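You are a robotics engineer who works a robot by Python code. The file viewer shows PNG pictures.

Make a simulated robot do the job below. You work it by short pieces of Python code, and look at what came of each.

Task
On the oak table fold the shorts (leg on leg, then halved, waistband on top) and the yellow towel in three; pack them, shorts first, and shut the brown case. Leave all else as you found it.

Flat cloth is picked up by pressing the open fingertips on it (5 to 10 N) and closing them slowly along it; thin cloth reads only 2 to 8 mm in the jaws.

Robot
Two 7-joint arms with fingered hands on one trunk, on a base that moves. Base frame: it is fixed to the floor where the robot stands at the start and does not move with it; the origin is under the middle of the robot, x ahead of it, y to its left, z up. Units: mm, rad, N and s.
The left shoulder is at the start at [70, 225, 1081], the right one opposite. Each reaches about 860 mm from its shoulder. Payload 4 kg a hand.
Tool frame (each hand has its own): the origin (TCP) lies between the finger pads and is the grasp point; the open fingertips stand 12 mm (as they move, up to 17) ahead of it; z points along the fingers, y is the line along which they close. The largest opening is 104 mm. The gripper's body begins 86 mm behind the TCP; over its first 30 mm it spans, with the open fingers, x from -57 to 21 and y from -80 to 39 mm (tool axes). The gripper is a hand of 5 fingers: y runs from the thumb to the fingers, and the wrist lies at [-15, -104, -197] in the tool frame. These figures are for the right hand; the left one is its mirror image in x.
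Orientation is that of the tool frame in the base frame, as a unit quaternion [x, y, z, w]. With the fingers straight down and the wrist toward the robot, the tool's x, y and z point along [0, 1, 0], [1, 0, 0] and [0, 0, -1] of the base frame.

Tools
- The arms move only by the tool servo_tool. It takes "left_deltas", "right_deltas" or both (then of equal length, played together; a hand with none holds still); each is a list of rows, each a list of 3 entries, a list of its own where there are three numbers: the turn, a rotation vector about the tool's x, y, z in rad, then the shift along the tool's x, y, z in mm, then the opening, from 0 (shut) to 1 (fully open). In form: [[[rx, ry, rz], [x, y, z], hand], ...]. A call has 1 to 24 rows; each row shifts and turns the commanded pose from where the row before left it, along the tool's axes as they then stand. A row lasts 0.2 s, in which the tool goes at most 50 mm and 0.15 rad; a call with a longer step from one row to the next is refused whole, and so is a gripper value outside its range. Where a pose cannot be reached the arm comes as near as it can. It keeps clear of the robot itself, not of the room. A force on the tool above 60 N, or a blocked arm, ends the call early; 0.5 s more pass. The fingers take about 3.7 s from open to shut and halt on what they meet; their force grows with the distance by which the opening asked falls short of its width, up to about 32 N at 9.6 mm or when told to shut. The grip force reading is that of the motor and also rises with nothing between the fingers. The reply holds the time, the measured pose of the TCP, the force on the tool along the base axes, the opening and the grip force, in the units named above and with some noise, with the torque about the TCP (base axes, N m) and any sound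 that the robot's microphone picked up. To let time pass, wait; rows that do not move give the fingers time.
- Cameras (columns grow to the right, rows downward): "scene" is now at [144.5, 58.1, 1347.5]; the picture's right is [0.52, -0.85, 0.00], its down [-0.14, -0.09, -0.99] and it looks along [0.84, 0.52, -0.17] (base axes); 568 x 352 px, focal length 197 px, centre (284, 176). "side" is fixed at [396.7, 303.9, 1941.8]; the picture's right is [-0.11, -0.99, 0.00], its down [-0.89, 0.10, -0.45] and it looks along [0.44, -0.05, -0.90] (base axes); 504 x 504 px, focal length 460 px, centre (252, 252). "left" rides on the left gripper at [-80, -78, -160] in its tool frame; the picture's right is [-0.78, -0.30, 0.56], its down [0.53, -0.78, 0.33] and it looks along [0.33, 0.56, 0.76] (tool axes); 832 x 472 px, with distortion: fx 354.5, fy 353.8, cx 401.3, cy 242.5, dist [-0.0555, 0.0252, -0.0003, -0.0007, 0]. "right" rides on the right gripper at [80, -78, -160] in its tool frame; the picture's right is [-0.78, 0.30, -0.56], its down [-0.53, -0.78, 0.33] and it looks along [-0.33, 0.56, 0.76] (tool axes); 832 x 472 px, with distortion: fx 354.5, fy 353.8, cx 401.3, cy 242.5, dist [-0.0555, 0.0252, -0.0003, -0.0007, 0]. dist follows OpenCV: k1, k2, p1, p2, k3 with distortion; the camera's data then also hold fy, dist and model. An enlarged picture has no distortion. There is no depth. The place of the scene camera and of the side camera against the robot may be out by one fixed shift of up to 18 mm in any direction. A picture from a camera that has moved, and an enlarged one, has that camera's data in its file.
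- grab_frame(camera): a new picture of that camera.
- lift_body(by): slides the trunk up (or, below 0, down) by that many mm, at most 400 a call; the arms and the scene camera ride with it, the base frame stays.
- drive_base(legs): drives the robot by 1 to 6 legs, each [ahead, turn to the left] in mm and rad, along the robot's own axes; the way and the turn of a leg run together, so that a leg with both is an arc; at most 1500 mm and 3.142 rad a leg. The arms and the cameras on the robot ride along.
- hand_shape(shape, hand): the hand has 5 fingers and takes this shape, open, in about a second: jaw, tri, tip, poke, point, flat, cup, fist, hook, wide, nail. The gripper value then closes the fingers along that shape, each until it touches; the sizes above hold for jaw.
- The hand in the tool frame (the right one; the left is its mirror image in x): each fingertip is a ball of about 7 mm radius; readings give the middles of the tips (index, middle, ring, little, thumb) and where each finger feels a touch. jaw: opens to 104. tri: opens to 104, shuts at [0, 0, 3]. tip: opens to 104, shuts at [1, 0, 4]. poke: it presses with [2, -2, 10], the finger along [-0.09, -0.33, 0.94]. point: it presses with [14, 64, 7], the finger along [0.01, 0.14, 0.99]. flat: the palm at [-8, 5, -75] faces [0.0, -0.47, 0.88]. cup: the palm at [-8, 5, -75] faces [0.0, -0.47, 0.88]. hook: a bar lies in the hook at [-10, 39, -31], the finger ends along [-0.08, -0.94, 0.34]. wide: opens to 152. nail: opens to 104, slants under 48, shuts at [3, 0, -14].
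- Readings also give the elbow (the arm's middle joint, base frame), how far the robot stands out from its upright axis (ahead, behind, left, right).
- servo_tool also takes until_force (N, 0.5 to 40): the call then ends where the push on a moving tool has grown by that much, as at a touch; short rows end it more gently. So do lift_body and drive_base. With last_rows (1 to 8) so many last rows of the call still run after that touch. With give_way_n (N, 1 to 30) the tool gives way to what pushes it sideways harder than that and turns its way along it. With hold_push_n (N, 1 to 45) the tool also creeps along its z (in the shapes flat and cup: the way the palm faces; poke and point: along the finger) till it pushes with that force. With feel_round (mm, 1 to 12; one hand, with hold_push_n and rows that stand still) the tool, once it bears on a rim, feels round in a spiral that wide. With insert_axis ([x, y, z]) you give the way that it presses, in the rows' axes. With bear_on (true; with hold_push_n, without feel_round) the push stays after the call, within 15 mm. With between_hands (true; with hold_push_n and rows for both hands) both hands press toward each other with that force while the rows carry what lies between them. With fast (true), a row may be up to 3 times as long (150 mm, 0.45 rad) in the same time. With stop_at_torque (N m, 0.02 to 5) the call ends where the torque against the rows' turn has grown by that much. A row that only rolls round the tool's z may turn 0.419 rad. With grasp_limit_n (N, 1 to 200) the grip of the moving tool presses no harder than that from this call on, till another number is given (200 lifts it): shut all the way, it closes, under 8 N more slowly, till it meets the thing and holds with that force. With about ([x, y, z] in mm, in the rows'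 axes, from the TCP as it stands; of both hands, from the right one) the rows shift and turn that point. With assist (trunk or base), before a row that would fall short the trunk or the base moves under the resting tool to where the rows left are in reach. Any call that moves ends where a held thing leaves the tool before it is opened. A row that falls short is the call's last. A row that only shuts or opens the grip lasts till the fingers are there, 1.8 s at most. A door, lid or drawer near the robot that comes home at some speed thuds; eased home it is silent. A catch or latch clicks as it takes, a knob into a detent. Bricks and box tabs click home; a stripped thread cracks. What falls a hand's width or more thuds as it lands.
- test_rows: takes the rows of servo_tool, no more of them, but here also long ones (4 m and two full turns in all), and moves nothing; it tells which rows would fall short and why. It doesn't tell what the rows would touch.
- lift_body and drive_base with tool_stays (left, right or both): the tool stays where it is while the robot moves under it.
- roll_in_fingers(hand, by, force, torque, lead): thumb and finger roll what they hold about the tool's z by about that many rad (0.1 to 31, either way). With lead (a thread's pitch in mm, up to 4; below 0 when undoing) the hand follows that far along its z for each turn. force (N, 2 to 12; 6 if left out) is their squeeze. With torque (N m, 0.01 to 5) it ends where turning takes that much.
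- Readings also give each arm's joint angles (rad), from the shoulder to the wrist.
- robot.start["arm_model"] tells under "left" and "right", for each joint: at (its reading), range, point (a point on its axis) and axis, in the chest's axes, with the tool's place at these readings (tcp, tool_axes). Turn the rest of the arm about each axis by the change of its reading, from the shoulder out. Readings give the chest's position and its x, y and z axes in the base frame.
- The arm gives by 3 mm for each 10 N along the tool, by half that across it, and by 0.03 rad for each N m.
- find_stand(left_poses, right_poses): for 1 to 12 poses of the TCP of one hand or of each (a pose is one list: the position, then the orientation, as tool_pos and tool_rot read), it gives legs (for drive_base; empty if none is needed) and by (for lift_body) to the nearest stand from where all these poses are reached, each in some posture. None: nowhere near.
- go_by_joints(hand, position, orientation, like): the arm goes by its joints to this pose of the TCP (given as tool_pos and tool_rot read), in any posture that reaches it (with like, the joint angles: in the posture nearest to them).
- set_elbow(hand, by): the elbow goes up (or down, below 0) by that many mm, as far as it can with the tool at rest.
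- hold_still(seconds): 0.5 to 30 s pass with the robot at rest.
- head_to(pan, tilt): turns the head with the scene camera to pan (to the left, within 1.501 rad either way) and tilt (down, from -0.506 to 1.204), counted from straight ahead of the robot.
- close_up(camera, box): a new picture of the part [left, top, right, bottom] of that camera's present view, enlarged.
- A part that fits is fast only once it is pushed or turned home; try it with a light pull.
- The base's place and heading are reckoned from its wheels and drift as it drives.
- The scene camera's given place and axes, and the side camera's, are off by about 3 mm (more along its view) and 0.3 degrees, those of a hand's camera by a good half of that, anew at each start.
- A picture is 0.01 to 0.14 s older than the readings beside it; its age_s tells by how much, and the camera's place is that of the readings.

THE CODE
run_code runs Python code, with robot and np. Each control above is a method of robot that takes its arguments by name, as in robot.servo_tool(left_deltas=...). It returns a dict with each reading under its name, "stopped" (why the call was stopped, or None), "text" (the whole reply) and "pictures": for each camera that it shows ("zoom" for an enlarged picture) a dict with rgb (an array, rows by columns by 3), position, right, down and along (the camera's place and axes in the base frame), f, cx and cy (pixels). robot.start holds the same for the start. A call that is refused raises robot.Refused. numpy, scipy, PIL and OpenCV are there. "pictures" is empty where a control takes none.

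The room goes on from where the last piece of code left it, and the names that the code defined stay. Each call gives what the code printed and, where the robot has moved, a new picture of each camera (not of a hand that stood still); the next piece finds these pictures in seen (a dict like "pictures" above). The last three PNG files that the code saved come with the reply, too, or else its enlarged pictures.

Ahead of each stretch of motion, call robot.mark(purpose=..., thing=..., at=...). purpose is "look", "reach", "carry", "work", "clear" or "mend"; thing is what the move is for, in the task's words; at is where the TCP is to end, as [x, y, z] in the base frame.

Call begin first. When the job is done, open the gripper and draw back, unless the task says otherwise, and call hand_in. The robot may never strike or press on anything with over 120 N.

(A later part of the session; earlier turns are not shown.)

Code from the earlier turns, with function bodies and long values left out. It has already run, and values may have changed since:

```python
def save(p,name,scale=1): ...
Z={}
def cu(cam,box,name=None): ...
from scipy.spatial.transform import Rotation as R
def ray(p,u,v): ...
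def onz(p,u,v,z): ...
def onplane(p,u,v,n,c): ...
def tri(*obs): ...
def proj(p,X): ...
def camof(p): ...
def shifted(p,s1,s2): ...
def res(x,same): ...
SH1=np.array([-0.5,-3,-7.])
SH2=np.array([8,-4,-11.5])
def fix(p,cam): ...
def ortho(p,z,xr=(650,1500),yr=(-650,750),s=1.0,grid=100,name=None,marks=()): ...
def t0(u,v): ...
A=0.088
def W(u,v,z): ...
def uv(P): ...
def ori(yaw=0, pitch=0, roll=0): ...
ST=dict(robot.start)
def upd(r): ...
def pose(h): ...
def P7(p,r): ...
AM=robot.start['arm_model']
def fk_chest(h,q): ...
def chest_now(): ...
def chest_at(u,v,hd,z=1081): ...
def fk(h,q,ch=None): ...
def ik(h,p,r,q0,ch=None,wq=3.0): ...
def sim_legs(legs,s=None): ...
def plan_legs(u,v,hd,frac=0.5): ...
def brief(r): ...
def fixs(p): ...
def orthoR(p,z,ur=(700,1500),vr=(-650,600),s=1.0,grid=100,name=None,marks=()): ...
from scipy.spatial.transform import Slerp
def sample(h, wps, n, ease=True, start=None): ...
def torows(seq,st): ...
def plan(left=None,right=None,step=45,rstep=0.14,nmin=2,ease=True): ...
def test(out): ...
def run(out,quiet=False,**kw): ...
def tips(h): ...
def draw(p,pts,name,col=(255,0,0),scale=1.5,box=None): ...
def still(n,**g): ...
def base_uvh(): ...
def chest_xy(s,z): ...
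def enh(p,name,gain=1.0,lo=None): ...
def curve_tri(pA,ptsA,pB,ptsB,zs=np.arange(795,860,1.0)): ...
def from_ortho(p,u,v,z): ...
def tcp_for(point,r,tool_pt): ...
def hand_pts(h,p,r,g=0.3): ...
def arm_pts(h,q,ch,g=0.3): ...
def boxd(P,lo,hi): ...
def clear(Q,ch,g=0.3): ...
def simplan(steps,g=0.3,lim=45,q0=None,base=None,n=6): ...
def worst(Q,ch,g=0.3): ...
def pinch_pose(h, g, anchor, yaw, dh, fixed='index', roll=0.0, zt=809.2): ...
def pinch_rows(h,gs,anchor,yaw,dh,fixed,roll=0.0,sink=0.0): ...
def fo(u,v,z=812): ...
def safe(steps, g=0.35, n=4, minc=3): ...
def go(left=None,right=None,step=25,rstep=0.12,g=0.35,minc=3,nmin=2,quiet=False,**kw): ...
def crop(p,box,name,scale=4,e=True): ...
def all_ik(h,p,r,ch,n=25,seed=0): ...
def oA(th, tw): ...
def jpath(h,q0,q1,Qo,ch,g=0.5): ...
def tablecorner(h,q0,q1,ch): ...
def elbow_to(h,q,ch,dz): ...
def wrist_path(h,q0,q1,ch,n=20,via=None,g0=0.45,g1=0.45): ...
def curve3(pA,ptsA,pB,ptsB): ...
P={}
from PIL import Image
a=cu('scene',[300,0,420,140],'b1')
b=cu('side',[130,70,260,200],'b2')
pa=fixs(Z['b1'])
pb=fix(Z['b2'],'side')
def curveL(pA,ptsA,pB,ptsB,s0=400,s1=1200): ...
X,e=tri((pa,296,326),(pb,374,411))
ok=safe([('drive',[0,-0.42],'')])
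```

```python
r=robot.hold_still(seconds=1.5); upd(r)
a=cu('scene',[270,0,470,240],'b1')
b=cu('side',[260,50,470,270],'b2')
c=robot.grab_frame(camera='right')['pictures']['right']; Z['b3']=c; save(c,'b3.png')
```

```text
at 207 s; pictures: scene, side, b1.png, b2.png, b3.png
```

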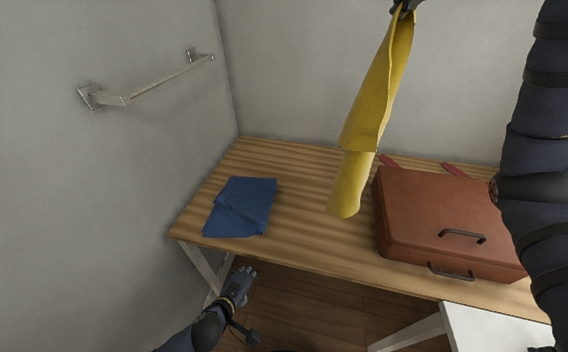

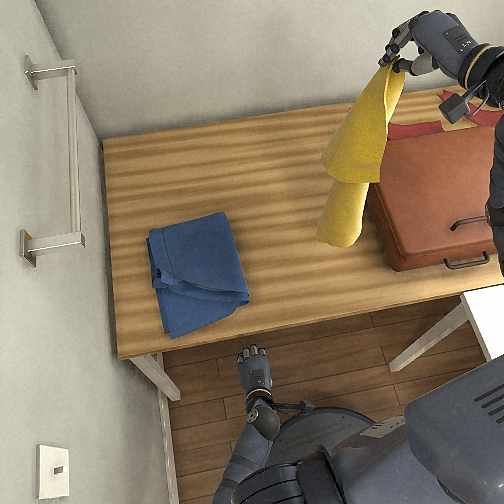

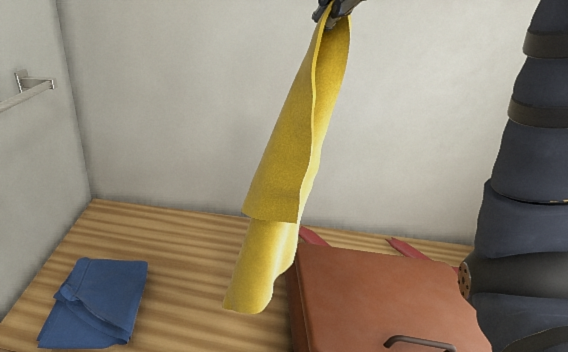

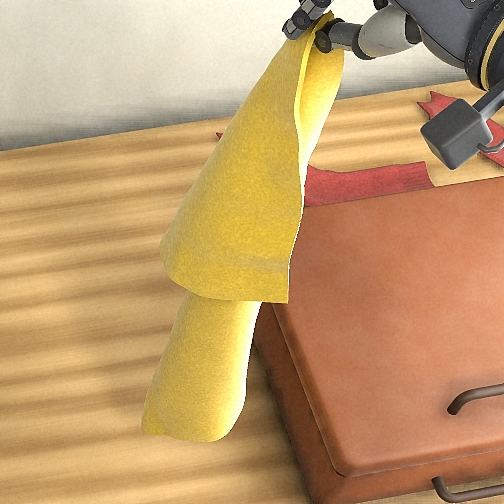

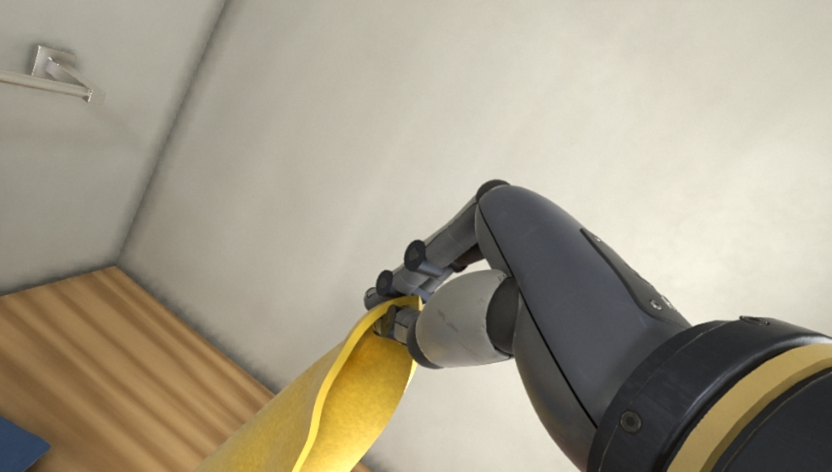

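```python
a=cu('scene',[325,90,405,170],'b1')
b=cu('side',[310,120,400,210],'b2')
Z['b4']=cu('scene',[270,0,470,240]); Z['b5']=cu('side',[260,50,470,270])
pa=fixs(Z['b4']); pb=fix(Z['b5'],'side')
X,e=tri((pa,298,222),(pb,288,302)); print('B',uv(X),e)
```

```text
B [ 901.2  -98.8 1167.4] [4.5, 4.5]
at 210 s; pictures: b1.png, b2.png
```

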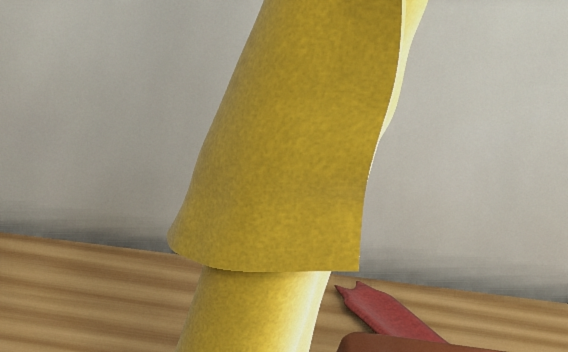

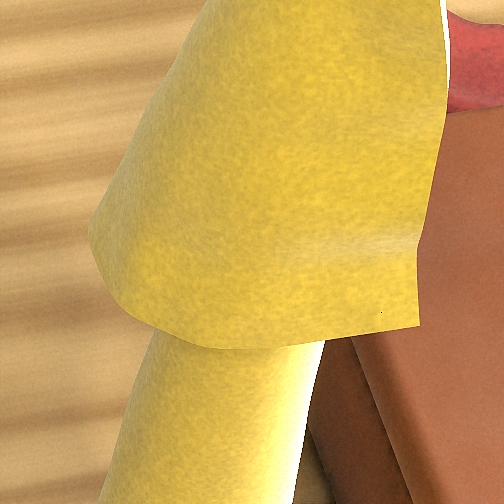

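```python
pa=fixs(Z['b1']); pb=fix(Z['b2'],'side')
X,e=tri((pa,359,271),(pb,419,326)); print('B',uv(X),e)
print(uv(pa['position']),uv(pb['position']),SH1,SH2)
edge=[(419,326),(370,333),(320,341),(260,349),(215,348),(165,333),(125,308),(105,280),(92,245),(90,225)]
for r in curveL(pa,[(330,271),(300,271),(270,271),(240,270),(210,267),(185,259),(170,247)],pb,edge,400,800): print('long',r)
for r in curveL(pa,[(362,230),(368,185),(380,135),(398,70),(402,10)],pb,[(419,326),(417,250),(430,190),(447,110),(446,40),(441,0)],400,800): print('short',r)
pa=fixs(Z['b4']); pb=fix(Z['b5'],'side')
for r in curveL(pa,[(224,307),(240,312),(256,314),(268,306)],pb,[(142,433),(170,436),(200,442),(225,435),(243,410),(246,390)],400,1000): print('rim',r)
```

```text
B [ 910.6 -109.5 1162.4] [2.2, 2.2]
[ 487.9   30.7 1440.4] [ 421.2  264.9 1934.8] [-0.5 -3.  -7. ] [  8.   -4.  -11.5]
long ([911.7, -97.7, 1160.3], 0.2)
long ([915.1, -83.6, 1155.6], 0.1)
long ([918.2, -69.0, 1151.1], 0.1)
long ([921.2, -53.7, 1147.2], 0.3)
long ([930.3, -38.6, 1140.4], 0.3)
long ([943.2, -25.2, 1135.2], 0.1)
long ([1006.4, -21.3, 1100.9], 0.0)
short ([939.2, -114.1, 1171.4], 0.0)
short ([932.1, -106.0, 1202.7], 0.1)
short ([933.0, -102.8, 1230.4], 0.0)
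short ([951.6, -105.1, 1256.5], 0.1)
short ([956.8, -98.4, 1283.5], 2.5)
rim ([920.6, -27.0, 903.5], 0.0)
rim ([892.8, -58.4, 930.7], 0.0)
rim ([910.5, -96.5, 911.3], 0.0)
rim ([942.8, -124.8, 907.1], 0.0)
at 210 s; pictures: none, as the robot has not moved
```

```python
import time
ims=[]
for i in range(6):
    r=robot.close_up(camera='side',box=[300,100,420,260]); ims.append(r['pictures']['zoom']['rgb'][::2,::2]); print(r.get('time'),end=' '); time.sleep(0.3)
Image.fromarray(np.vstack([np.hstack(ims[:3]),np.hstack(ims[3:])])).save('sw.png')
ch=chest_now()
qR=np.array(ST['right_joint angles']); qL=np.array(ST['left_joint angles'])
p0,r0=pose('right')
for (u,v,z) in [(900,0,1400),(860,60,1380),(900,-60,1400)]:
  for yaw,pit in [(-0.3,0.65),(-0.6,0.65),(-0.6,0.4),(-0.9,0.4),(-0.9,0.2)]:
    q=qR.copy()
    for t in np.linspace(0.2,1,5):
        q,e,er=ik('right',p0+(W(u,v,z)-p0)*t,ori(0.32+(yaw-0.32)*t,0.65+(pit-0.65)*t,0.1),q,ch)
    pts=fk('right',q,ch)[2]
    print((u,v,z),yaw,pit,round(e,1),round(er,3),q.round(2),uv(pts[3]).round(0),uv(pts[5]).round(0))
```

```text
None None None None None None (900, 0, 1400) -0.3 0.65 0.1 0.0 [ 2.01  0.35 -1.27  1.81  0.69 -2.01  1.43] [ 728. -265. 1387.] [ 698.   26. 1492.]
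(900, 0, 1400) -0.6 0.65 0.0 0.0 [ 2.33  0.2  -1.69  1.61  1.03 -2.01  1.75] [ 678. -223. 1470.] [ 715.   85. 1492.]
(900, 0, 1400) -0.6 0.4 0.0 0.0 [ 2.28  0.22 -1.57  1.46  1.17 -2.01  1.68] [ 686. -228. 1461.] [ 738.   69. 1539.]
(900, 0, 1400) -0.9 0.4 0.0 0.0 [ 2.45  0.03 -1.89  1.24  1.44 -2.01  1.84] [ 648. -171. 1497.] [ 766.  113. 1539.]
(900, 0, 1400) -0.9 0.2 0.0 0.0 [ 2.41  0.07 -1.82  1.14  1.53 -2.01  1.8 ] [ 657. -183. 1491.] [ 785.   89. 1570.]
(860, 60, 1380) -0.3 0.65 0.0 0.0 [ 2.17  0.2  -1.45  1.79  0.89 -2.01  1.69] [ 707. -218. 1434.] [ 658.   86. 1472.]
(860, 60, 1380) -0.6 0.65 0.0 0.0 [ 2.41  0.02 -1.76  1.57  1.21 -2.01  1.91] [ 654. -164. 1491.] [ 675.  145. 1472.]
(860, 60, 1380) -0.6 0.4 0.0 0.0 [ 2.35  0.06 -1.64  1.45  1.31 -2.01  1.84] [ 669. -178. 1479.] [ 698.  129. 1519.]
(860, 60, 1380) -0.9 0.4 0.0 0.0 [ 2.5  -0.13 -1.93  1.2   1.6  -2.01  1.95] [ 626. -120. 1503.] [ 726.  173. 1519.]
(860, 60, 1380) -0.9 0.2 0.0 0.0 [ 2.46 -0.07 -1.85  1.14  1.67 -2.01  1.94] [ 640. -138. 1498.] [ 745.  149. 1550.]
(900, -60, 1400) -0.3 0.65 0.1 0.0 [ 1.95  0.51 -1.18  1.93  0.68 -2.01  1.34] [ 724. -316. 1365.] [ 698.  -34. 1492.]
(900, -60, 1400) -0.6 0.65 0.0 0.0 [ 2.33  0.38 -1.67  1.76  1.   -2.01  1.72] [ 675. -282. 1461.] [ 715.   25. 1492.]
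(900, -60, 1400) -0.6 0.4 0.0 0.0 [ 2.29  0.39 -1.56  1.61  1.15 -2.01  1.64] [ 682. -284. 1452.] [ 738.    9. 1539.]
(900, -60, 1400) -0.9 0.4 0.0 0.0 [ 2.47  0.21 -1.88  1.42  1.4  -2.01  1.84] [ 648. -231. 1498.] [ 766.   53. 1539.]
(900, -60, 1400) -0.9 0.2 0.0 0.0 [ 2.43  0.25 -1.81  1.31  1.5  -2.01  1.8 ] [ 656. -242. 1490.] [ 785.   29. 1570.]
at 215 s; pictures: sw.png
```

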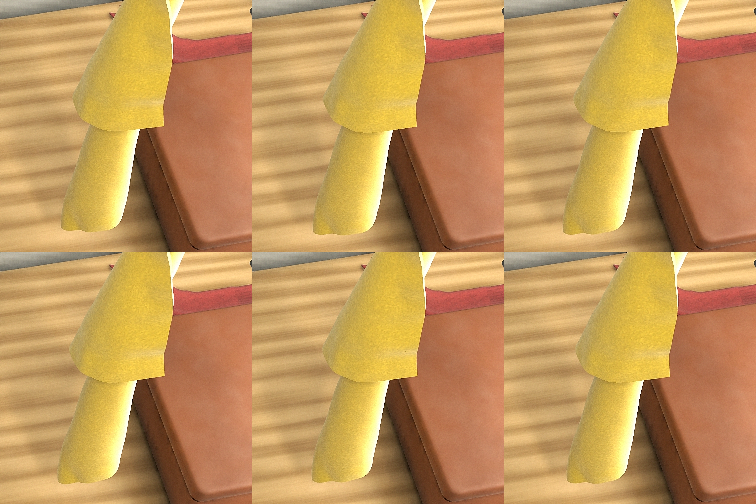

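```python
def oriL(h,el=0.0,tw=0.0):
    # left hand handshake: fingers heading h (room), elevation el, thumb on the right, index up
    z=np.array([np.cos(A+h)*np.cos(el),np.sin(A+h)*np.cos(el),np.sin(el)]); y=np.array([-np.sin(A+h),np.cos(A+h),0]); x=np.cross(y,z)
    return R.from_matrix(np.array([x,y,z]).T)*R.from_rotvec([0,0,tw])
pL,rL=pose('left'); print(uv(pL),rL.as_matrix().round(2)); print(oriL(0).as_matrix().round(2))
def walk(h,q,p0,r0,p1,r1,ch,n=8):
    sl=Slerp([0,1],R.concatenate([r0,r1]))
    for t in np.linspace(0,1,n+1)[1:]:
        q,e,er=ik(h,p0+(p1-p0)*t,sl(t),q,ch)
    return q,e,er
for (u,v,z) in [(860,60,1150),(860,120,1150),(820,100,980),(820,160,980)]:
  for h in [0.0,0.3,0.6,0.9]:
    q,e,er=walk('left',qL.copy(),pL,rL,W(u,v,z),oriL(h),ch)
    pts=fk('left',q,ch)[2]
    print((u,v,z),h,round(e,1),round(er,3),q.round(2),uv(pts[3]).round(0),uv(pts[5]).round(0))
for (u,v,z) in [(860,60,1230),(830,100,1230)]:
  for yaw,pit in [(0,0.65),(-0.3,0.65),(-0.6,0.65),(-0.6,0.4),(-0.9,0.4)]:
    q,e,er=walk('right',qR.copy(),p0,r0,W(u,v,z),ori(yaw,pit,0.1),ch)
    pts=fk('right',q,ch)[2]
    print((u,v,z),yaw,pit,round(e,1),round(er,3),q.round(2),uv(pts[3]).round(0),uv(pts[5]).round(0))
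```

```text
[674.7 193.  729.4] [[-0.    0.97  0.25]
 [ 1.    0.   -0.  ]
 [-0.    0.25 -0.97]]
[[ 0.   -0.09  1.  ]
 [ 0.    1.    0.09]
 [-1.    0.    0.  ]]
(860, 60, 1150) 0.0 0.0 0.0 [ 0.17 -0.4  -0.8   1.85 -1.57 -1.34  2.44] [459. 107. 956.] [ 663.  -44. 1135.]
(860, 60, 1150) 0.3 0.1 0.0 [ 0.44 -0.4  -0.9   1.57 -1.59 -1.81  2.55] [534. 115. 984.] [ 702.  -98. 1135.]
(860, 60, 1150) 0.6 23.3 0.086 [ 0.56 -0.4  -0.89  1.4  -1.63 -2.01  2.6 ] [ 563.  119. 1001.] [ 740. -106. 1122.]
(860, 60, 1150) 0.9 62.5 0.233 [ 0.53 -0.4  -0.78  1.36 -1.8  -2.01  2.59] [558. 120. 998.] [ 767.  -82. 1108.]
(860, 120, 1150) 0.0 0.0 0.0 [ 0.06 -0.4  -0.65  2.   -1.53 -1.13  2.35] [430. 105. 950.] [ 663.   16. 1135.]
(860, 120, 1150) 0.3 0.0 0.0 [ 0.27 -0.4  -0.73  1.75 -1.69 -1.55  2.5 ] [490. 112. 964.] [ 702.  -38. 1135.]
(860, 120, 1150) 0.6 0.0 0.0 [ 0.53 -0.4  -0.78  1.45 -1.68 -1.97  2.57] [559. 120. 998.] [ 756.  -78. 1135.]
(860, 120, 1150) 0.9 36.0 0.136 [ 0.55 -0.4  -0.67  1.37 -1.81 -2.01  2.59] [ 563.  122. 1000.] [ 789.  -56. 1119.]
(820, 100, 980) 0.0 0.0 0.0 [-0.25 -0.35 -0.58  1.73 -1.92 -1.    3.  ] [335. 110. 947.] [623.  -4. 965.]
(820, 100, 980) 0.3 0.1 0.0 [ 0.   -0.34 -0.73  1.48 -1.82 -1.54  3.  ] [409. 119. 941.] [662. -58. 965.]
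(820, 100, 980) 0.6 7.0 0.025 [ 0.28 -0.36 -0.84  1.23 -1.64 -2.01  3.  ] [490. 123. 959.] [712. -94. 973.]
(820, 100, 980) 0.9 42.2 0.155 [ 0.25 -0.4  -0.67  1.22 -1.77 -2.01  3.  ] [485. 112. 962.] [737. -70. 972.]
(820, 160, 980) 0.0 0.0 0.0 [-0.29 -0.3  -0.45  1.85 -1.85 -0.85  2.97] [321. 125. 943.] [623.  56. 965.]
(820, 160, 980) 0.3 0.0 0.0 [-0.12 -0.36 -0.53  1.64 -1.9  -1.29  3.  ] [374. 114. 942.] [662.   2. 965.]
(820, 160, 980) 0.6 0.3 0.001 [ 0.18 -0.3  -0.7   1.37 -1.72 -1.85  3.  ] [462. 140. 944.] [716. -38. 965.]
(820, 160, 980) 0.9 17.6 0.064 [ 0.28 -0.4  -0.56  1.22 -1.79 -2.01  3.  ] [494. 114. 964.] [761. -42. 975.]
(860, 60, 1230) 0 0.65 0.1 0.0 [ 1.12  0.12 -0.91  2.18 -0.1  -2.01  0.97] [ 737. -194. 1116.] [ 659.   25. 1322.]
(860, 60, 1230) -0.3 0.65 0.0 0.0 [ 2.    0.18 -1.7   2.02  0.79 -2.01  2.05] [ 736. -208. 1383.] [ 658.   86. 1322.]
(860, 60, 1230) -0.6 0.65 0.0 0.0 [ 2.21 -0.04 -1.91  1.79  1.17 -2.01  2.3 ] [ 697. -142. 1438.] [ 675.  145. 1322.]
(860, 60, 1230) -0.6 0.4 0.0 0.0 [ 2.1   0.08 -1.72  1.74  1.2  -2.01  2.18] [ 720. -178. 1412.] [ 698.  129. 1369.]
(860, 60, 1230) -0.9 0.4 0.0 0.0 [ 2.23 -0.09 -1.91  1.51  1.49 -2.01  2.34] [ 690. -126. 1442.] [ 726.  173. 1369.]
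(830, 100, 1230) 0 0.65 0.1 0.0 [ 1.69  0.2  -1.41  2.14  0.45 -2.01  1.67] [ 762. -213. 1288.] [ 629.   65. 1322.]
(830, 100, 1230) -0.3 0.65 0.0 0.0 [ 2.09  0.02 -1.74  1.95  0.93 -2.01  2.16] [ 718. -158. 1410.] [ 628.  126. 1322.]
(830, 100, 1230) -0.6 0.65 0.0 0.0 [ 2.26 -0.18 -1.9   1.71  1.28 -2.01  2.34] [ 674.  -98. 1447.] [ 645.  185. 1322.]
(830, 100, 1230) -0.6 0.4 0.0 0.0 [ 2.15 -0.05 -1.73  1.67  1.3  -2.01  2.25] [ 704. -135. 1426.] [ 668.  169. 1369.]
(830, 100, 1230) -0.9 0.4 0.0 0.0 [ 2.27 -0.22 -1.91  1.43  1.6  -2.01  2.38] [ 668.  -86. 1448.] [ 696.  213. 1369.]
at 215 s; pictures: none, as the robot has not moved
```

```python
import scipy.sparse as sp
from scipy.spatial import cKDTree
print(ST['trunk travel left (down, up)'])
class Cloth:
    def __init__(s,Wd=285,Ln=490,h=15.,Lb=25.,k=1.5e6,rc=12.):
        s.nu=int(round(Wd/h))+1; s.nv=int(round(Ln/h))+1; s.hu=Wd/(s.nu-1); s.hv=Ln/(s.nv-1)
        I=np.arange(s.nu*s.nv).reshape(s.nu,s.nv); s.I=I; s.N=I.size
        a,b=np.meshgrid(np.arange(s.nu)*s.hu,np.arange(s.nv)*s.hv,indexing='ij'); s.m=np.stack([a.ravel(),b.ravel()],1)
        E=np.concatenate([np.stack([p.ravel(),q.ravel()],1) for p,q in[(I[:-1],I[1:]),(I[:,:-1],I[:,1:]),(I[:-1,:-1],I[1:,1:]),(I[1:,:-1],I[:-1,1:])]])
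        s.L=np.linalg.norm(s.m[E[:,0]]-s.m[E[:,1]],axis=1); n=len(E); n0=(s.nu-1)*s.nv+s.nu*(s.nv-1)
        s.k=np.where(np.arange(n)<n0,k,k*0.15)
        s.G=sp.csr_matrix((np.r_[np.ones(n),-np.ones(n)],(np.r_[np.arange(n),np.arange(n)],np.r_[E[:,1],E[:,0]])),shape=(n,s.N)); s.GT=s.G.T.tocsr()
        def op(idx,w):
            n=idx[0].size; return sp.csr_matrix((np.concatenate([np.full(n,x) for x in w]),(np.tile(np.arange(n),len(w)),np.concatenate([i.ravel() for i in idx]))),shape=(n,s.N))
        Duu=op([I[:-2],I[1:-1],I[2:]],[1,-2,1])/s.hu**2; Dvv=op([I[:,:-2],I[:,1:-1],I[:,2:]],[1,-2,1])/s.hv**2; Duv=op([I[:-1,:-1],I[1:,1:],I[1:,:-1],I[:-1,1:]],[1,1,-1,-1])/(s.hu*s.hv)
        s.K=(9810*Lb**3*(Duu.T@Duu+Dvv.T@Dvv+2*Duv.T@Duv)).tocsr(); s.rc=rc; s.mu=0.6
    def step(s,T,pins,dt=4e-4,damp=4.,floor=None):
        n=int(T/dt); x,v=s.x,s.v
        for i in range(n):
            if i%20==0:
                pr=cKDTree(x).query_pairs(s.rc+6,output_type='ndarray'); pr=pr[np.linalg.norm(s.m[pr[:,0]]-s.m[pr[:,1]],axis=1)>2.2*s.hu]
                idx,tp=pins(min(1,(i+20)/n)); vp=(tp-x[idx])/(20*dt)
            d=s.G@x; l=np.sqrt((d*d).sum(1)); dv=((s.G@v)*d).sum(1)/l
            f=-(s.GT@(d*((s.k*(l-s.L)+60*dv)/l)[:,None]))-s.K@x; f[:,2]-=9810
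            if len(pr):
                d=x[pr[:,1]]-x[pr[:,0]]; l=np.sqrt((d*d).sum(1))+1e-6; g=d*(np.maximum(s.rc-l,0)*1e5/l)[:,None]
                for c in range(3): f[:,c]+=np.bincount(pr[:,1],g[:,c],s.N)-np.bincount(pr[:,0],g[:,c],s.N)
            v+=dt*f; v*=1-damp*dt
            fl=802. if floor is None else floor(x)
            hit=x[:,2]+dt*v[:,2]<fl
            if hit.any():
                dn=(((fl-x[:,2])/dt).clip(None,50)-v[:,2])[hit].clip(0,None); v[hit,2]+=dn; t=np.linalg.norm(v[hit,:2],axis=1)+1e-9; v[hit,:2]*=np.maximum(0,1-s.mu*dn/t)[:,None]
            v[idx]=vp; x+=dt*v
def room_rot(r): return R.from_rotvec([0,0,-A])*r
def pinA(c):
    # material a along the short edge, b along the long edge; tool z = bisector, short edge on +x
    idx=np.where(np.linalg.norm(c.m-[15,15],axis=1)<17)[0]; m=c.m[idx]-[18,18]
    return idx,np.stack([(m[:,0]-m[:,1])/2**.5,0*m[:,0],(m[:,0]+m[:,1])/2**.5],1)
def cone(c,p,r):
    rr=np.linalg.norm(c.m,axis=1); ph=np.arctan2(c.m[:,0],c.m[:,1]+1e-9)-np.pi/4
    sn=0.15+0.07*(ph+np.pi/4)/(np.pi/2); az=0.33+ph/0.21
    c.x=np.stack([rr*sn*np.cos(az),rr*sn*np.sin(az),-rr*np.sqrt(1-sn**2)],1)+p+[0,0,22]; c.v=0*c.x
def show(cs,name,S=0.55):
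    import cv2
    rows=[]
    for c in cs:
        ims=[]
        for ax,(i,j,k,si,sj,sk,o) in enumerate([(1,2,0,-1,-1,-1,(0,1130)),(0,2,1,1,-1,-1,(930,1130)),(1,0,2,-1,-1,1,(0,930))]):
            im=np.full((390,300,3),255,np.uint8); X=c.x; px=np.stack([150+si*(X[:,i]-o[0])*S,195+sj*(X[:,j]-o[1])*S],1)
            Q=np.stack([c.I[:-1,:-1].ravel(),c.I[1:,:-1].ravel(),c.I[1:,1:].ravel(),c.I[:-1,1:].ravel()],1)
            nn=np.cross(X[Q[:,2]]-X[Q[:,0]],X[Q[:,3]]-X[Q[:,1]]); nn/=np.linalg.norm(nn,axis=1)[:,None]
            for q in np.argsort(sk*X[Q,k].mean(1)):
                sh=0.45+0.55*abs(nn[q,k]); col=np.array([230,190,40]) if nn[q,k]*sk>0 else np.array([90,170,230])
                cv2.fillConvexPoly(im,px[Q[q]].round().astype(np.int32),[int(t) for t in col*sh])
            cv2.circle(im,tuple(int(t) for t in px[c.I[-1,0]]),4,(255,0,0),-1); ims.append(im)
        rows.append(np.hstack(ims))
    Image.fromarray(np.vstack(rows)).save(name)
def info(c):
    B=c.x[c.I[-1,0]]; d=c.x[c.I[-1,3]]-B; far=np.linalg.norm(c.m-c.m[c.I[-1,0]],axis=1)>130
    print('B',B.round(0),'flap heading',round(np.arctan2(d[1],d[0]),2),'gap',np.linalg.norm(c.x[far]-c.x[c.I[-2,2]],axis=1).min().round(0),'low',c.x[:,2].min().round(0))
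pR=uv(p0); rR=room_rot(r0); cs=[]
t0=time.time()
for Lb in(22,32):
    c=Cloth(Lb=Lb); cone(c,pR,rR); idx,loc=pinA(c); st=c.x[idx].copy(); tg=pR+rR.apply(loc)
    c.step(0.3,lambda t:(idx,st+(tg-st)*t),damp=15); c.step(2.0,lambda t:(idx,tg),damp=5); info(c); cs.append(c)
print(time.time()-t0); show(cs,'sim.png')
```

```text
[-743.0, 197.0]
B [ 928. -130. 1181.] flap heading 1.98 gap 20.0 low 870.0
B [ 872. -114. 1189.] flap heading 1.32 gap 21.0 low 872.0
2.1037817001342773
at 215 s; pictures: sim.png
```

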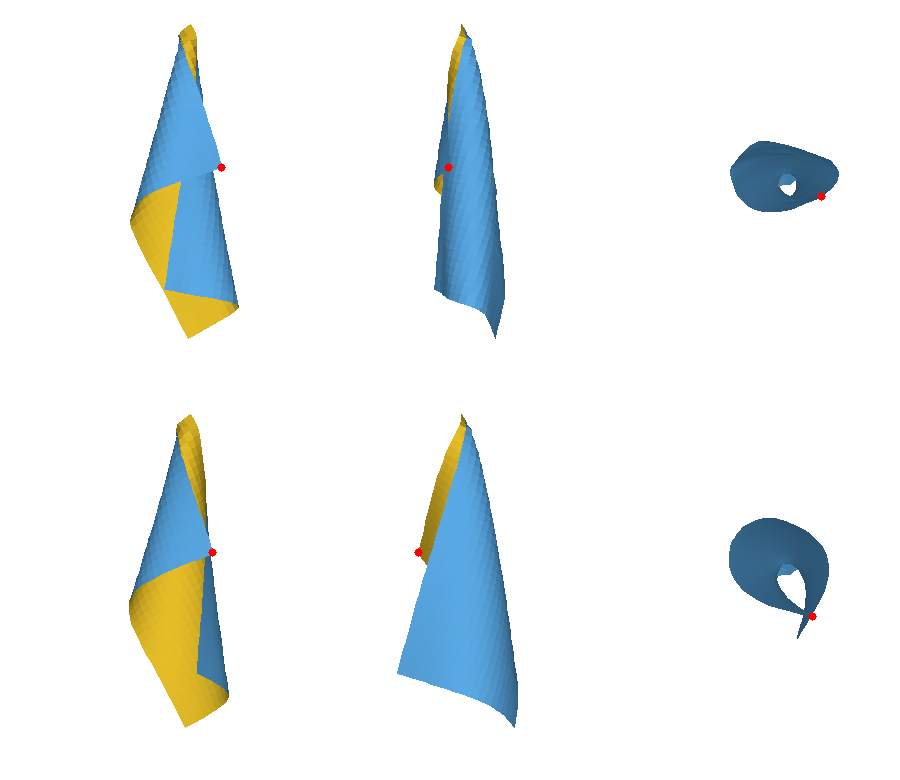

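```python
import copy
base={}
for Lb in(19,26):
    c=Cloth(Lb=Lb,rc=10); cone(c,pR,rR); idx,loc=pinA(c); st=c.x[idx].copy(); tg=pR+rR.apply(loc)
    c.step(0.3,lambda t:(idx,st+(tg-st)*t),damp=15); c.step(2.0,lambda t:(idx,tg),damp=5); info(c); base[Lb]=c
def trial(Lb,wps,T=2.0):
    c=copy.deepcopy(base[Lb]); idx,loc=pinA(c); p,r=pR,rR
    for pn,rn in wps:
        pn=np.array(pn,float); rn=room_rot(rn); sl=Slerp([0,1],R.concatenate([r,rn]))
        c.step(T,lambda t:(idx,p+(pn-p)*t+sl(t).apply(loc)),damp=4); p,r=pn,rn
    c.step(1.5,lambda t:(idx,p+r.apply(loc)),damp=4); info(c); return c
def oriRh(h,el,tw):
    # right hand: fingers heading h, elevation el; tw=0 palm down, tw>0 supinated (index up)
    return ori(h,np.pi/2+el,0)*R.from_rotvec([0,0,tw])
print(oriRh(0,0,np.pi/2).as_matrix().round(2))
opts={'sup':[((900,0,1400),oriRh(0.3,-0.6,1.2))],
 'pitch0':[((900,0,1400),ori(0,0,0.3))],
 'leanfar':[((1020,-30,1340),r0),((820,60,1200),ori(0.2,0.65,0.1))],
 'leanright':[((980,-100,1340),r0),((860,140,1200),ori(0.3,0.65,0.1))]}
for Lb in(19,26):
    cs=[]
    for k,w in opts.items():
        print(Lb,k,end=' '); cs.append(trial(Lb,w))
    show(cs,f'sim{Lb}.png')
```

```text
B [ 916. -113. 1175.] flap heading 1.6 gap 9.0 low 870.0
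B [ 904. -115. 1178.] flap heading 1.66 gap 10.0 low 870.0
[[ 0.    0.09  1.  ]
 [ 0.   -1.    0.09]
 [ 1.    0.   -0.  ]]
19 sup B [ 886.  -47. 1164.] flap heading 2.19 gap 11.0 low 854.0
19 pitch0 B [ 865.  -75. 1173.] flap heading 2.03 gap 10.0 low 848.0
19 leanfar B [763.  13. 958.] flap heading 1.83 gap 73.0 low 802.0
19 leanright B [826.  89. 955.] flap heading 2.01 gap 45.0 low 802.0
26 sup B [ 870.  -58. 1169.] flap heading 1.98 gap 10.0 low 854.0
26 pitch0 B [ 854.  -72. 1174.] flap heading 1.99 gap 9.0 low 850.0
26 leanfar B [731.  27. 963.] flap heading 0.81 gap 78.0 low 802.0
26 leanright B [757. 123. 964.] flap heading 1.0 gap 93.0 low 802.0
at 215 s; pictures: sim19.png, sim26.png
```

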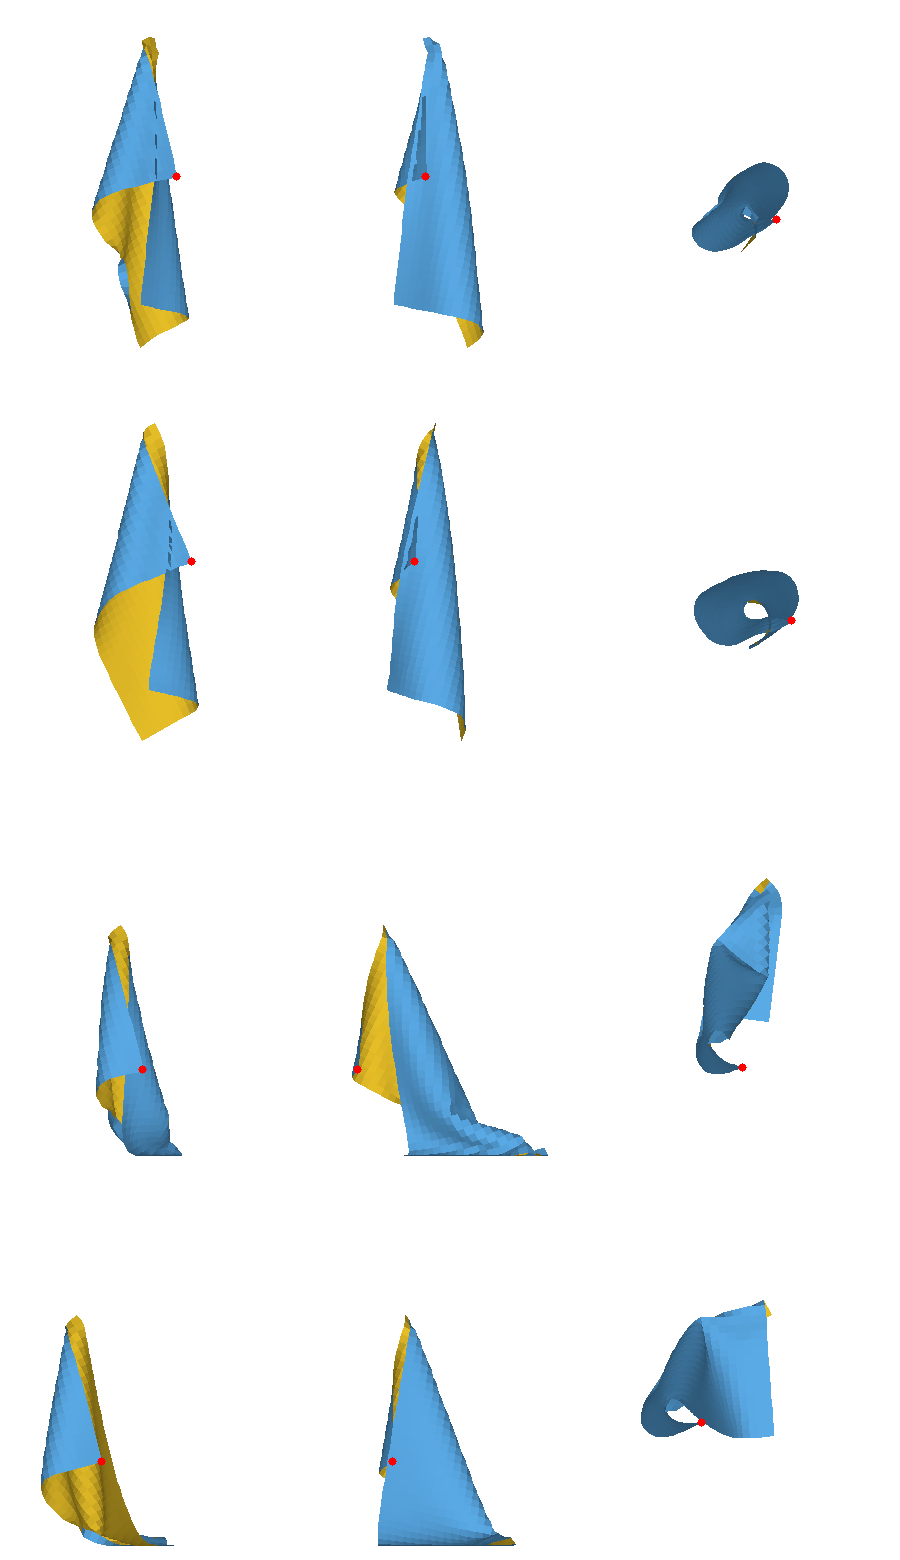

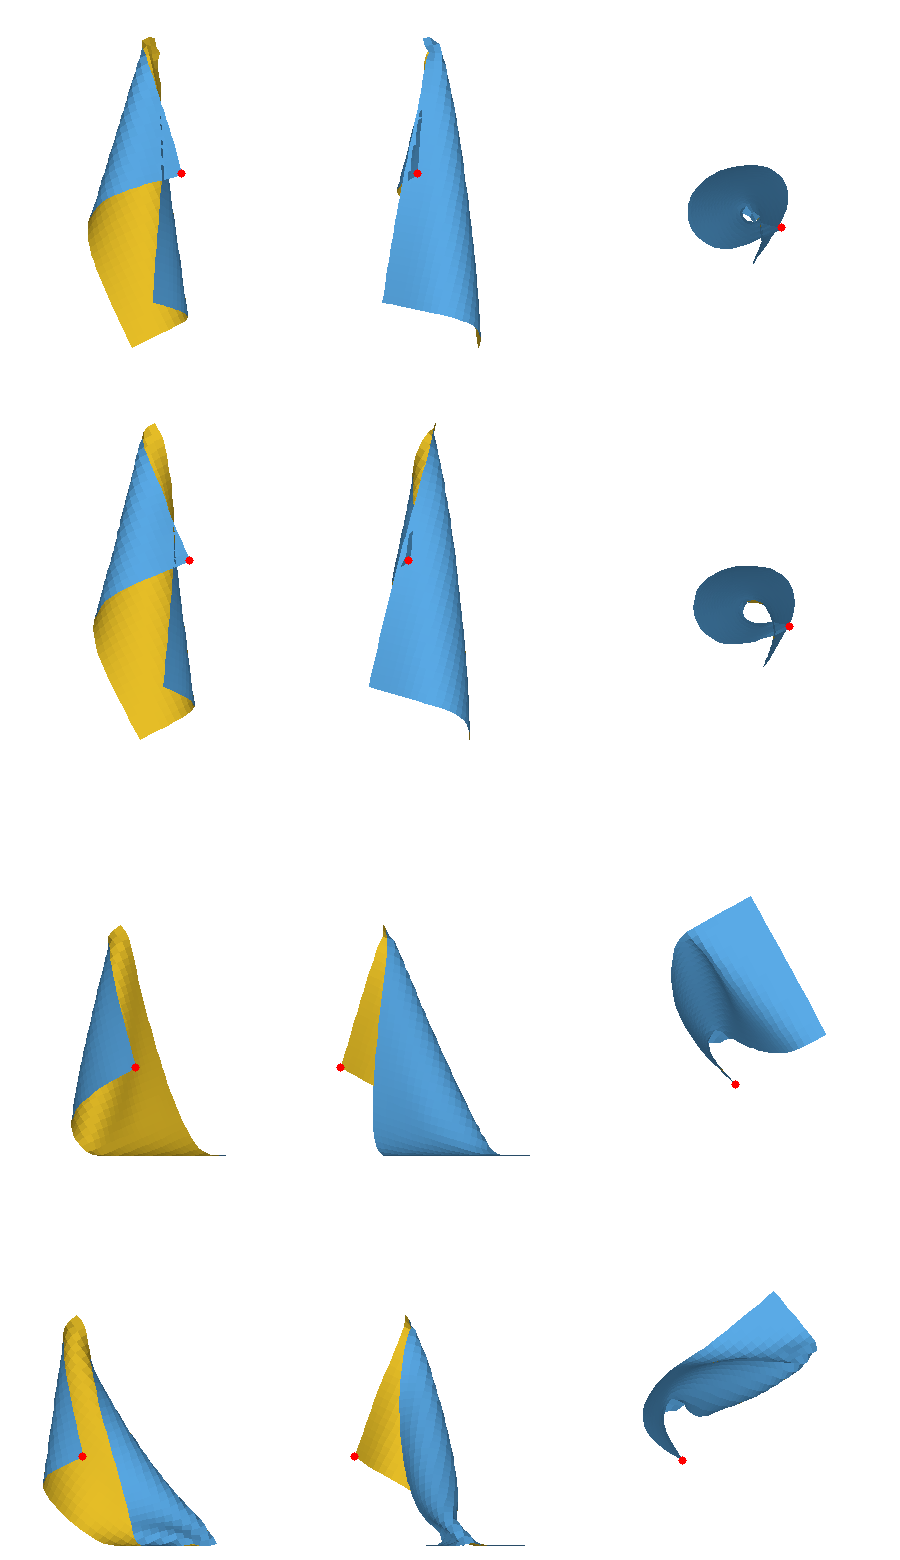

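```python
opts={
 'a':[((1020,-80,1340),r0),((860,140,1130),ori(-0.2,0.5,0.1))],
 'b':[((1020,-80,1340),r0),((860,140,1130),ori(-0.6,0.4,0.1))],
 'c':[((1020,-80,1340),r0),((860,140,1130),ori(-0.2,0.5,-0.5))],
 'd':[((1020,-80,1340),r0),((860,140,1130),ori(-0.2,0.5,0.6))],
 'e':[((860,140,1130),ori(-0.2,0.5,0.1))],
 'f':[((900,60,1400),ori(-0.6,0.5,0.1))],
 'g':[((900,60,1400),ori(0.0,0.65,-0.6))],
 'h':[((900,60,1400),ori(0.0,1.3,0.0))],
}
for Lb in(19,26):
    cs=[]
    for k,w in opts.items():
        print(Lb,k,end=' '); cs.append(trial(Lb,w))
    show(cs[:4],f'sim{Lb}.png')
```

```text
19 a B [770. 134. 890.] flap heading 0.83 gap 88.0 low 802.0
19 b B [776. 142. 891.] flap heading 0.93 gap 83.0 low 802.0
19 c B [875. 237. 880.] flap heading -2.25 gap 82.0 low 802.0
19 d B [804.  83. 894.] flap heading 1.79 gap 73.0 low 802.0
19 e B [801. 107. 887.] flap heading 1.26 gap 55.0 low 802.0
19 f B [ 832.   68. 1156.] flap heading 0.68 gap 9.0 low 850.0
19 g B [ 851.   97. 1145.] flap heading 0.07 gap 9.0 low 855.0
19 h B [ 843.   33. 1159.] flap heading 1.22 gap 9.0 low 854.0
26 a B [776. 166. 888.] flap heading 0.39 gap 97.0 low 802.0
26 b B [781. 178. 890.] flap heading 0.27 gap 97.0 low 802.0
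26 c B [850. 248. 884.] flap heading -1.47 gap 97.0 low 802.0
26 d B [750. 146. 899.] flap heading 0.35 gap 99.0 low 802.0
26 e B [790. 160. 886.] flap heading 0.69 gap 93.0 low 802.0
26 f B [ 824.   77. 1159.] flap heading 0.74 gap 10.0 low 850.0
26 g B [ 847.  112. 1149.] flap heading 0.04 gap 10.0 low 855.0
26 h B [ 830.   35. 1161.] flap heading 1.25 gap 10.0 low 854.0
at 215 s; pictures: sim19.png, sim26.png
```

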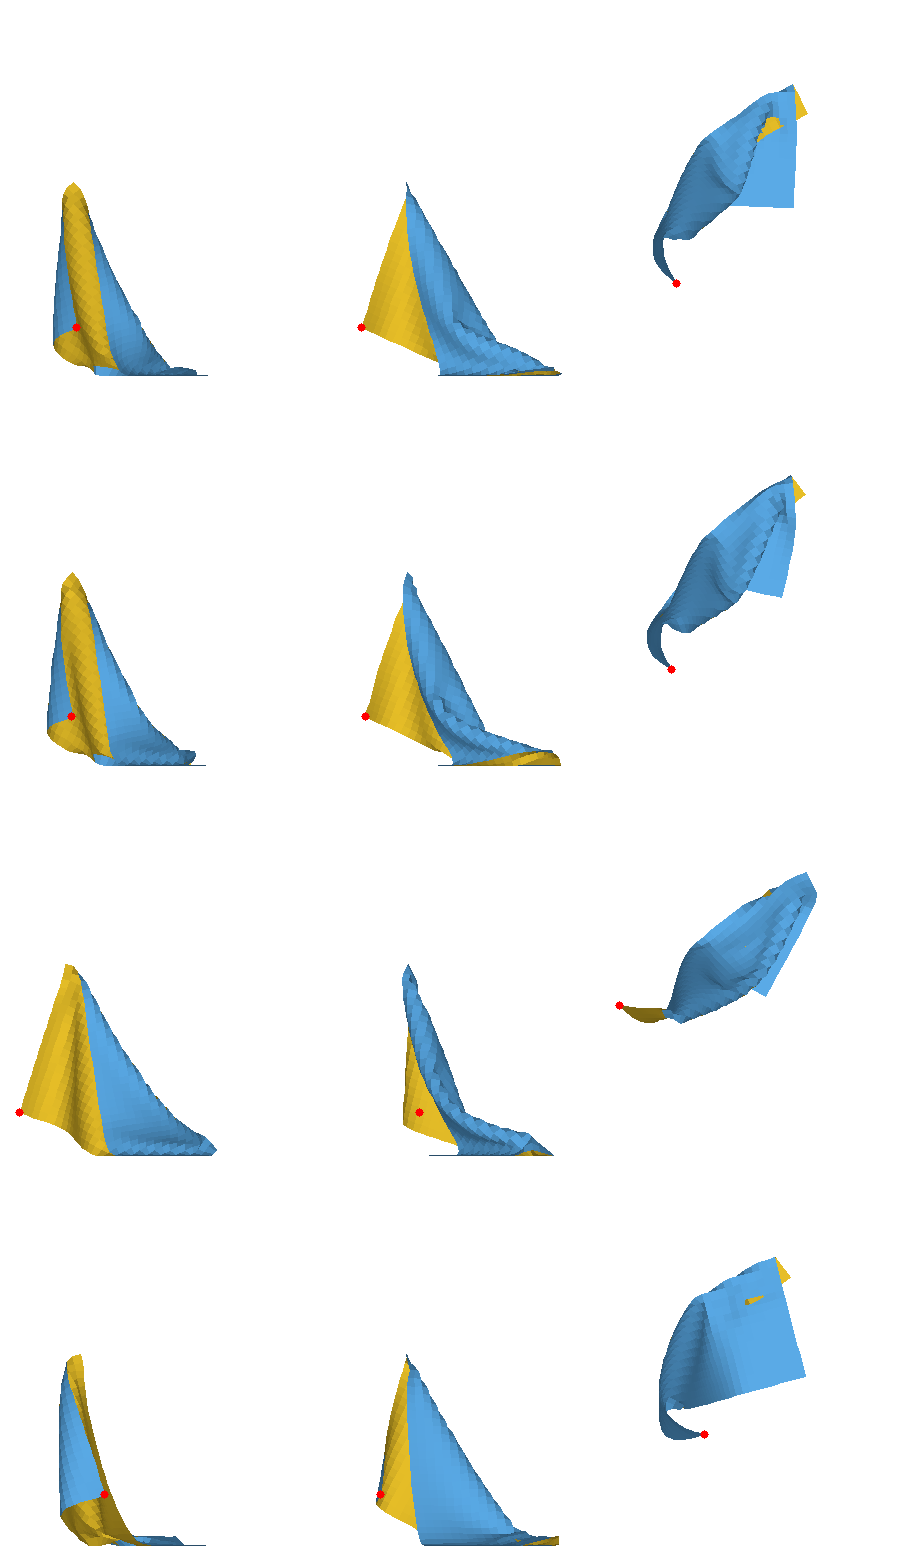

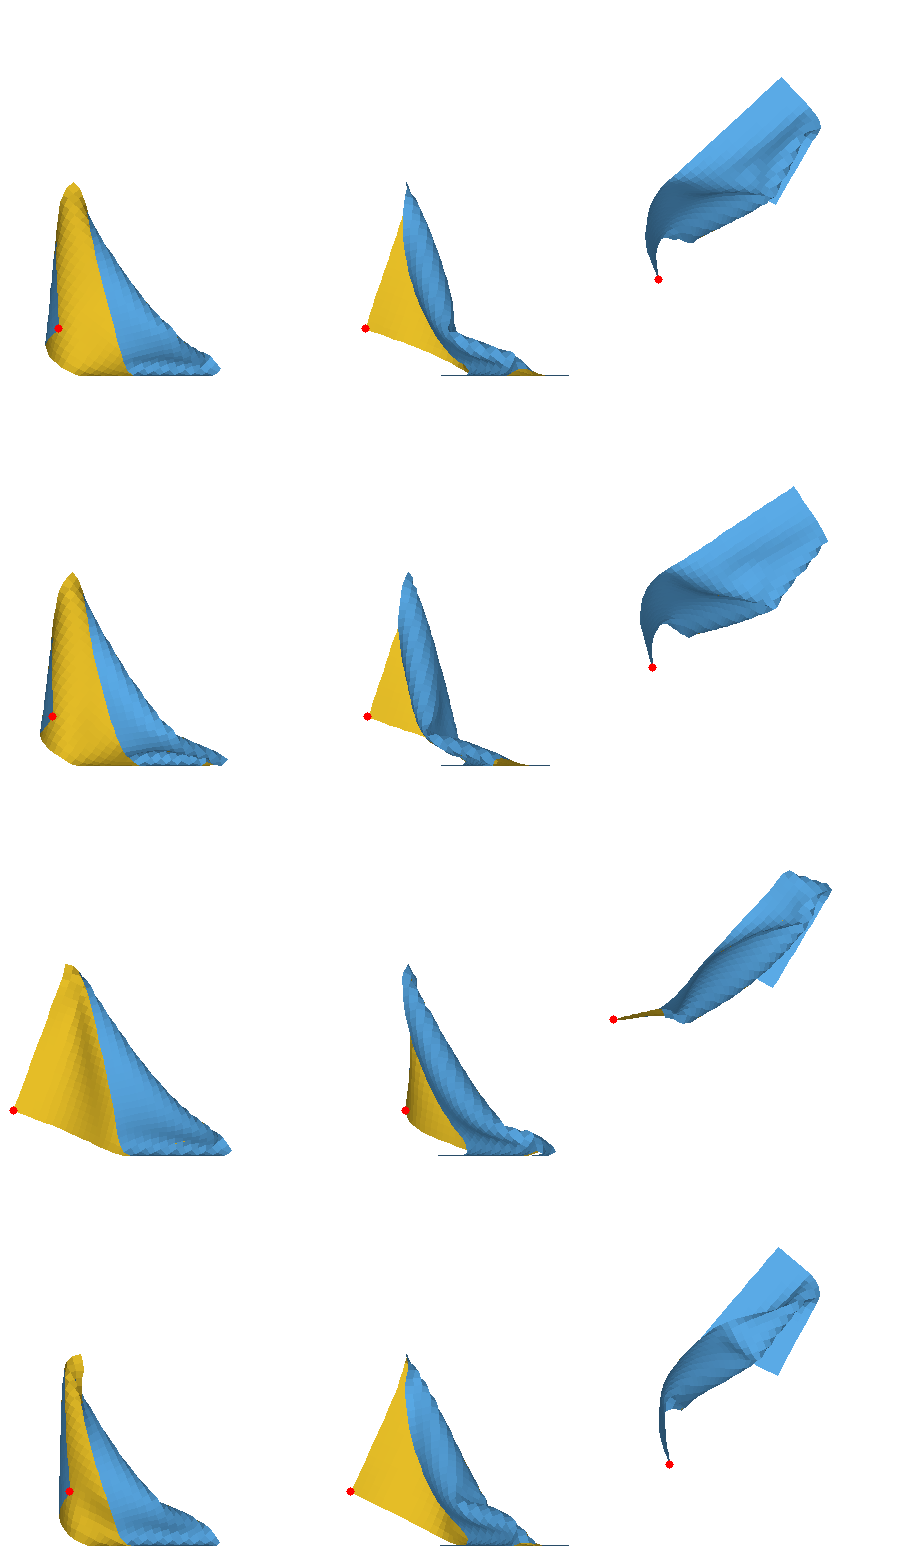

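```python
def rq(wps):
    q=qR.copy(); p,r=p0,r0
    for pn,rn in wps:
        q,e,er=walk('right',q,p,r,W(*pn),rn,ch); p,r=W(*pn),rn
    pts=fk('right',q,ch)[2]; return f'err {e:.0f} q {q.round(2)} elb {uv(pts[3]).round(0)} wr {uv(pts[5]).round(0)}'
opts={}
for nm,pos,o in [('a',(900,0,1390),(0.3,0.65,-0.6)),('b',(900,0,1390),(0.3,0.3,-0.6)),('c',(900,0,1390),(0.3,0.5,-1.0)),
                 ('d',(880,80,1230),(0.3,0.5,-0.5)),('e',(880,80,1230),(0.3,0.5,-0.8)),('f',(880,100,1180),(0.3,0.5,-0.4)),('g',(880,100,1180),(0.3,0.5,-0.7)),('h',(880,100,1180),(0.1,0.3,-0.5))]:
    opts[nm]=[(pos,ori(*o))] if pos[2]>1300 else [((970,-70,1330),ori(0.3,0.6,o[2]*0.5)),(pos,ori(*o))]
    print(nm,rq(opts[nm]))
for Lb in(19,26):
    cs=[]
    for k,w in opts.items():
        print(Lb,k,end=' '); cs.append(trial(Lb,w,T=2.0 if len(w)==1 else 1.2))
    show([cs[2],cs[3],cs[4],cs[6]],f'sim{Lb}.png')
```

```text
a err 0 q [ 1.91  0.3  -1.23  1.85  0.49 -2.01  0.83] elb [ 743. -249. 1359.] wr [ 692.   39. 1463.]
b err 0 q [ 2.01  0.25 -1.23  1.59  0.83 -2.01  0.67] elb [ 730. -232. 1393.] wr [ 727.   50. 1523.]
c err 0 q [ 2.24  0.15 -1.69  1.66  0.78 -2.01  0.84] elb [ 696. -203. 1449.] wr [ 711.  107. 1444.]
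d err 0 q [ 1.73  0.15 -1.43  1.88  0.51 -2.01  1.15] elb [ 760. -194. 1301.] wr [ 686.  105. 1338.]
e err 0 q [ 2.01 -0.03 -1.78  1.73  0.78 -2.01  1.28] elb [ 728. -142. 1384.] wr [ 686.  157. 1310.]
f err 0 q [ 1.13 -0.02 -1.02  1.9  -0.17 -2.01  0.65] elb [ 731. -144. 1116.] wr [ 688.  107. 1294.]
g err 0 q [ 1.84 -0.03 -1.74  1.73  0.64 -2.01  1.32] elb [ 746. -138. 1333.] wr [ 685.  161. 1271.]
h err 0 q [ 1.8  -0.01 -1.58  1.6   0.81 -2.01  1.3 ] elb [ 750. -143. 1322.] wr [ 720.  166. 1321.]
19 a B [ 848.   24. 1134.] flap heading 0.34 gap 10.0 low 845.0
19 b B [ 849.   32. 1134.] flap heading 0.15 gap 10.0 low 846.0
19 c B [ 879.   50. 1137.] flap heading -0.35 gap 10.0 low 849.0
19 d B [809.  73. 979.] flap heading 1.08 gap 62.0 low 802.0
19 e B [821.  60. 975.] flap heading 0.68 gap 33.0 low 802.0
19 f B [893. 195. 932.] flap heading -2.51 gap 87.0 low 802.0
19 g B [808.  95. 927.] flap heading 0.43 gap 75.0 low 802.0
19 h B [915. 173. 926.] flap heading -2.91 gap 77.0 low 802.0
26 a B [ 834.   33. 1138.] flap heading 0.35 gap 10.0 low 845.0
26 b B [ 834.   39. 1138.] flap heading 0.22 gap 10.0 low 846.0
26 c B [ 882.   65. 1140.] flap heading -0.37 gap 21.0 low 849.0
26 d B [786.  70. 986.] flap heading 0.65 gap 64.0 low 802.0
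26 e B [791.  71. 984.] flap heading 0.6 gap 57.0 low 802.0
26 f B [794. 107. 932.] flap heading 0.61 gap 93.0 low 802.0
26 g B [835. 200. 936.] flap heading -1.52 gap 96.0 low 802.0
26 h B [837. 201. 935.] flap heading -1.42 gap 97.0 low 802.0
at 215 s; pictures: sim19.png, sim26.png
```

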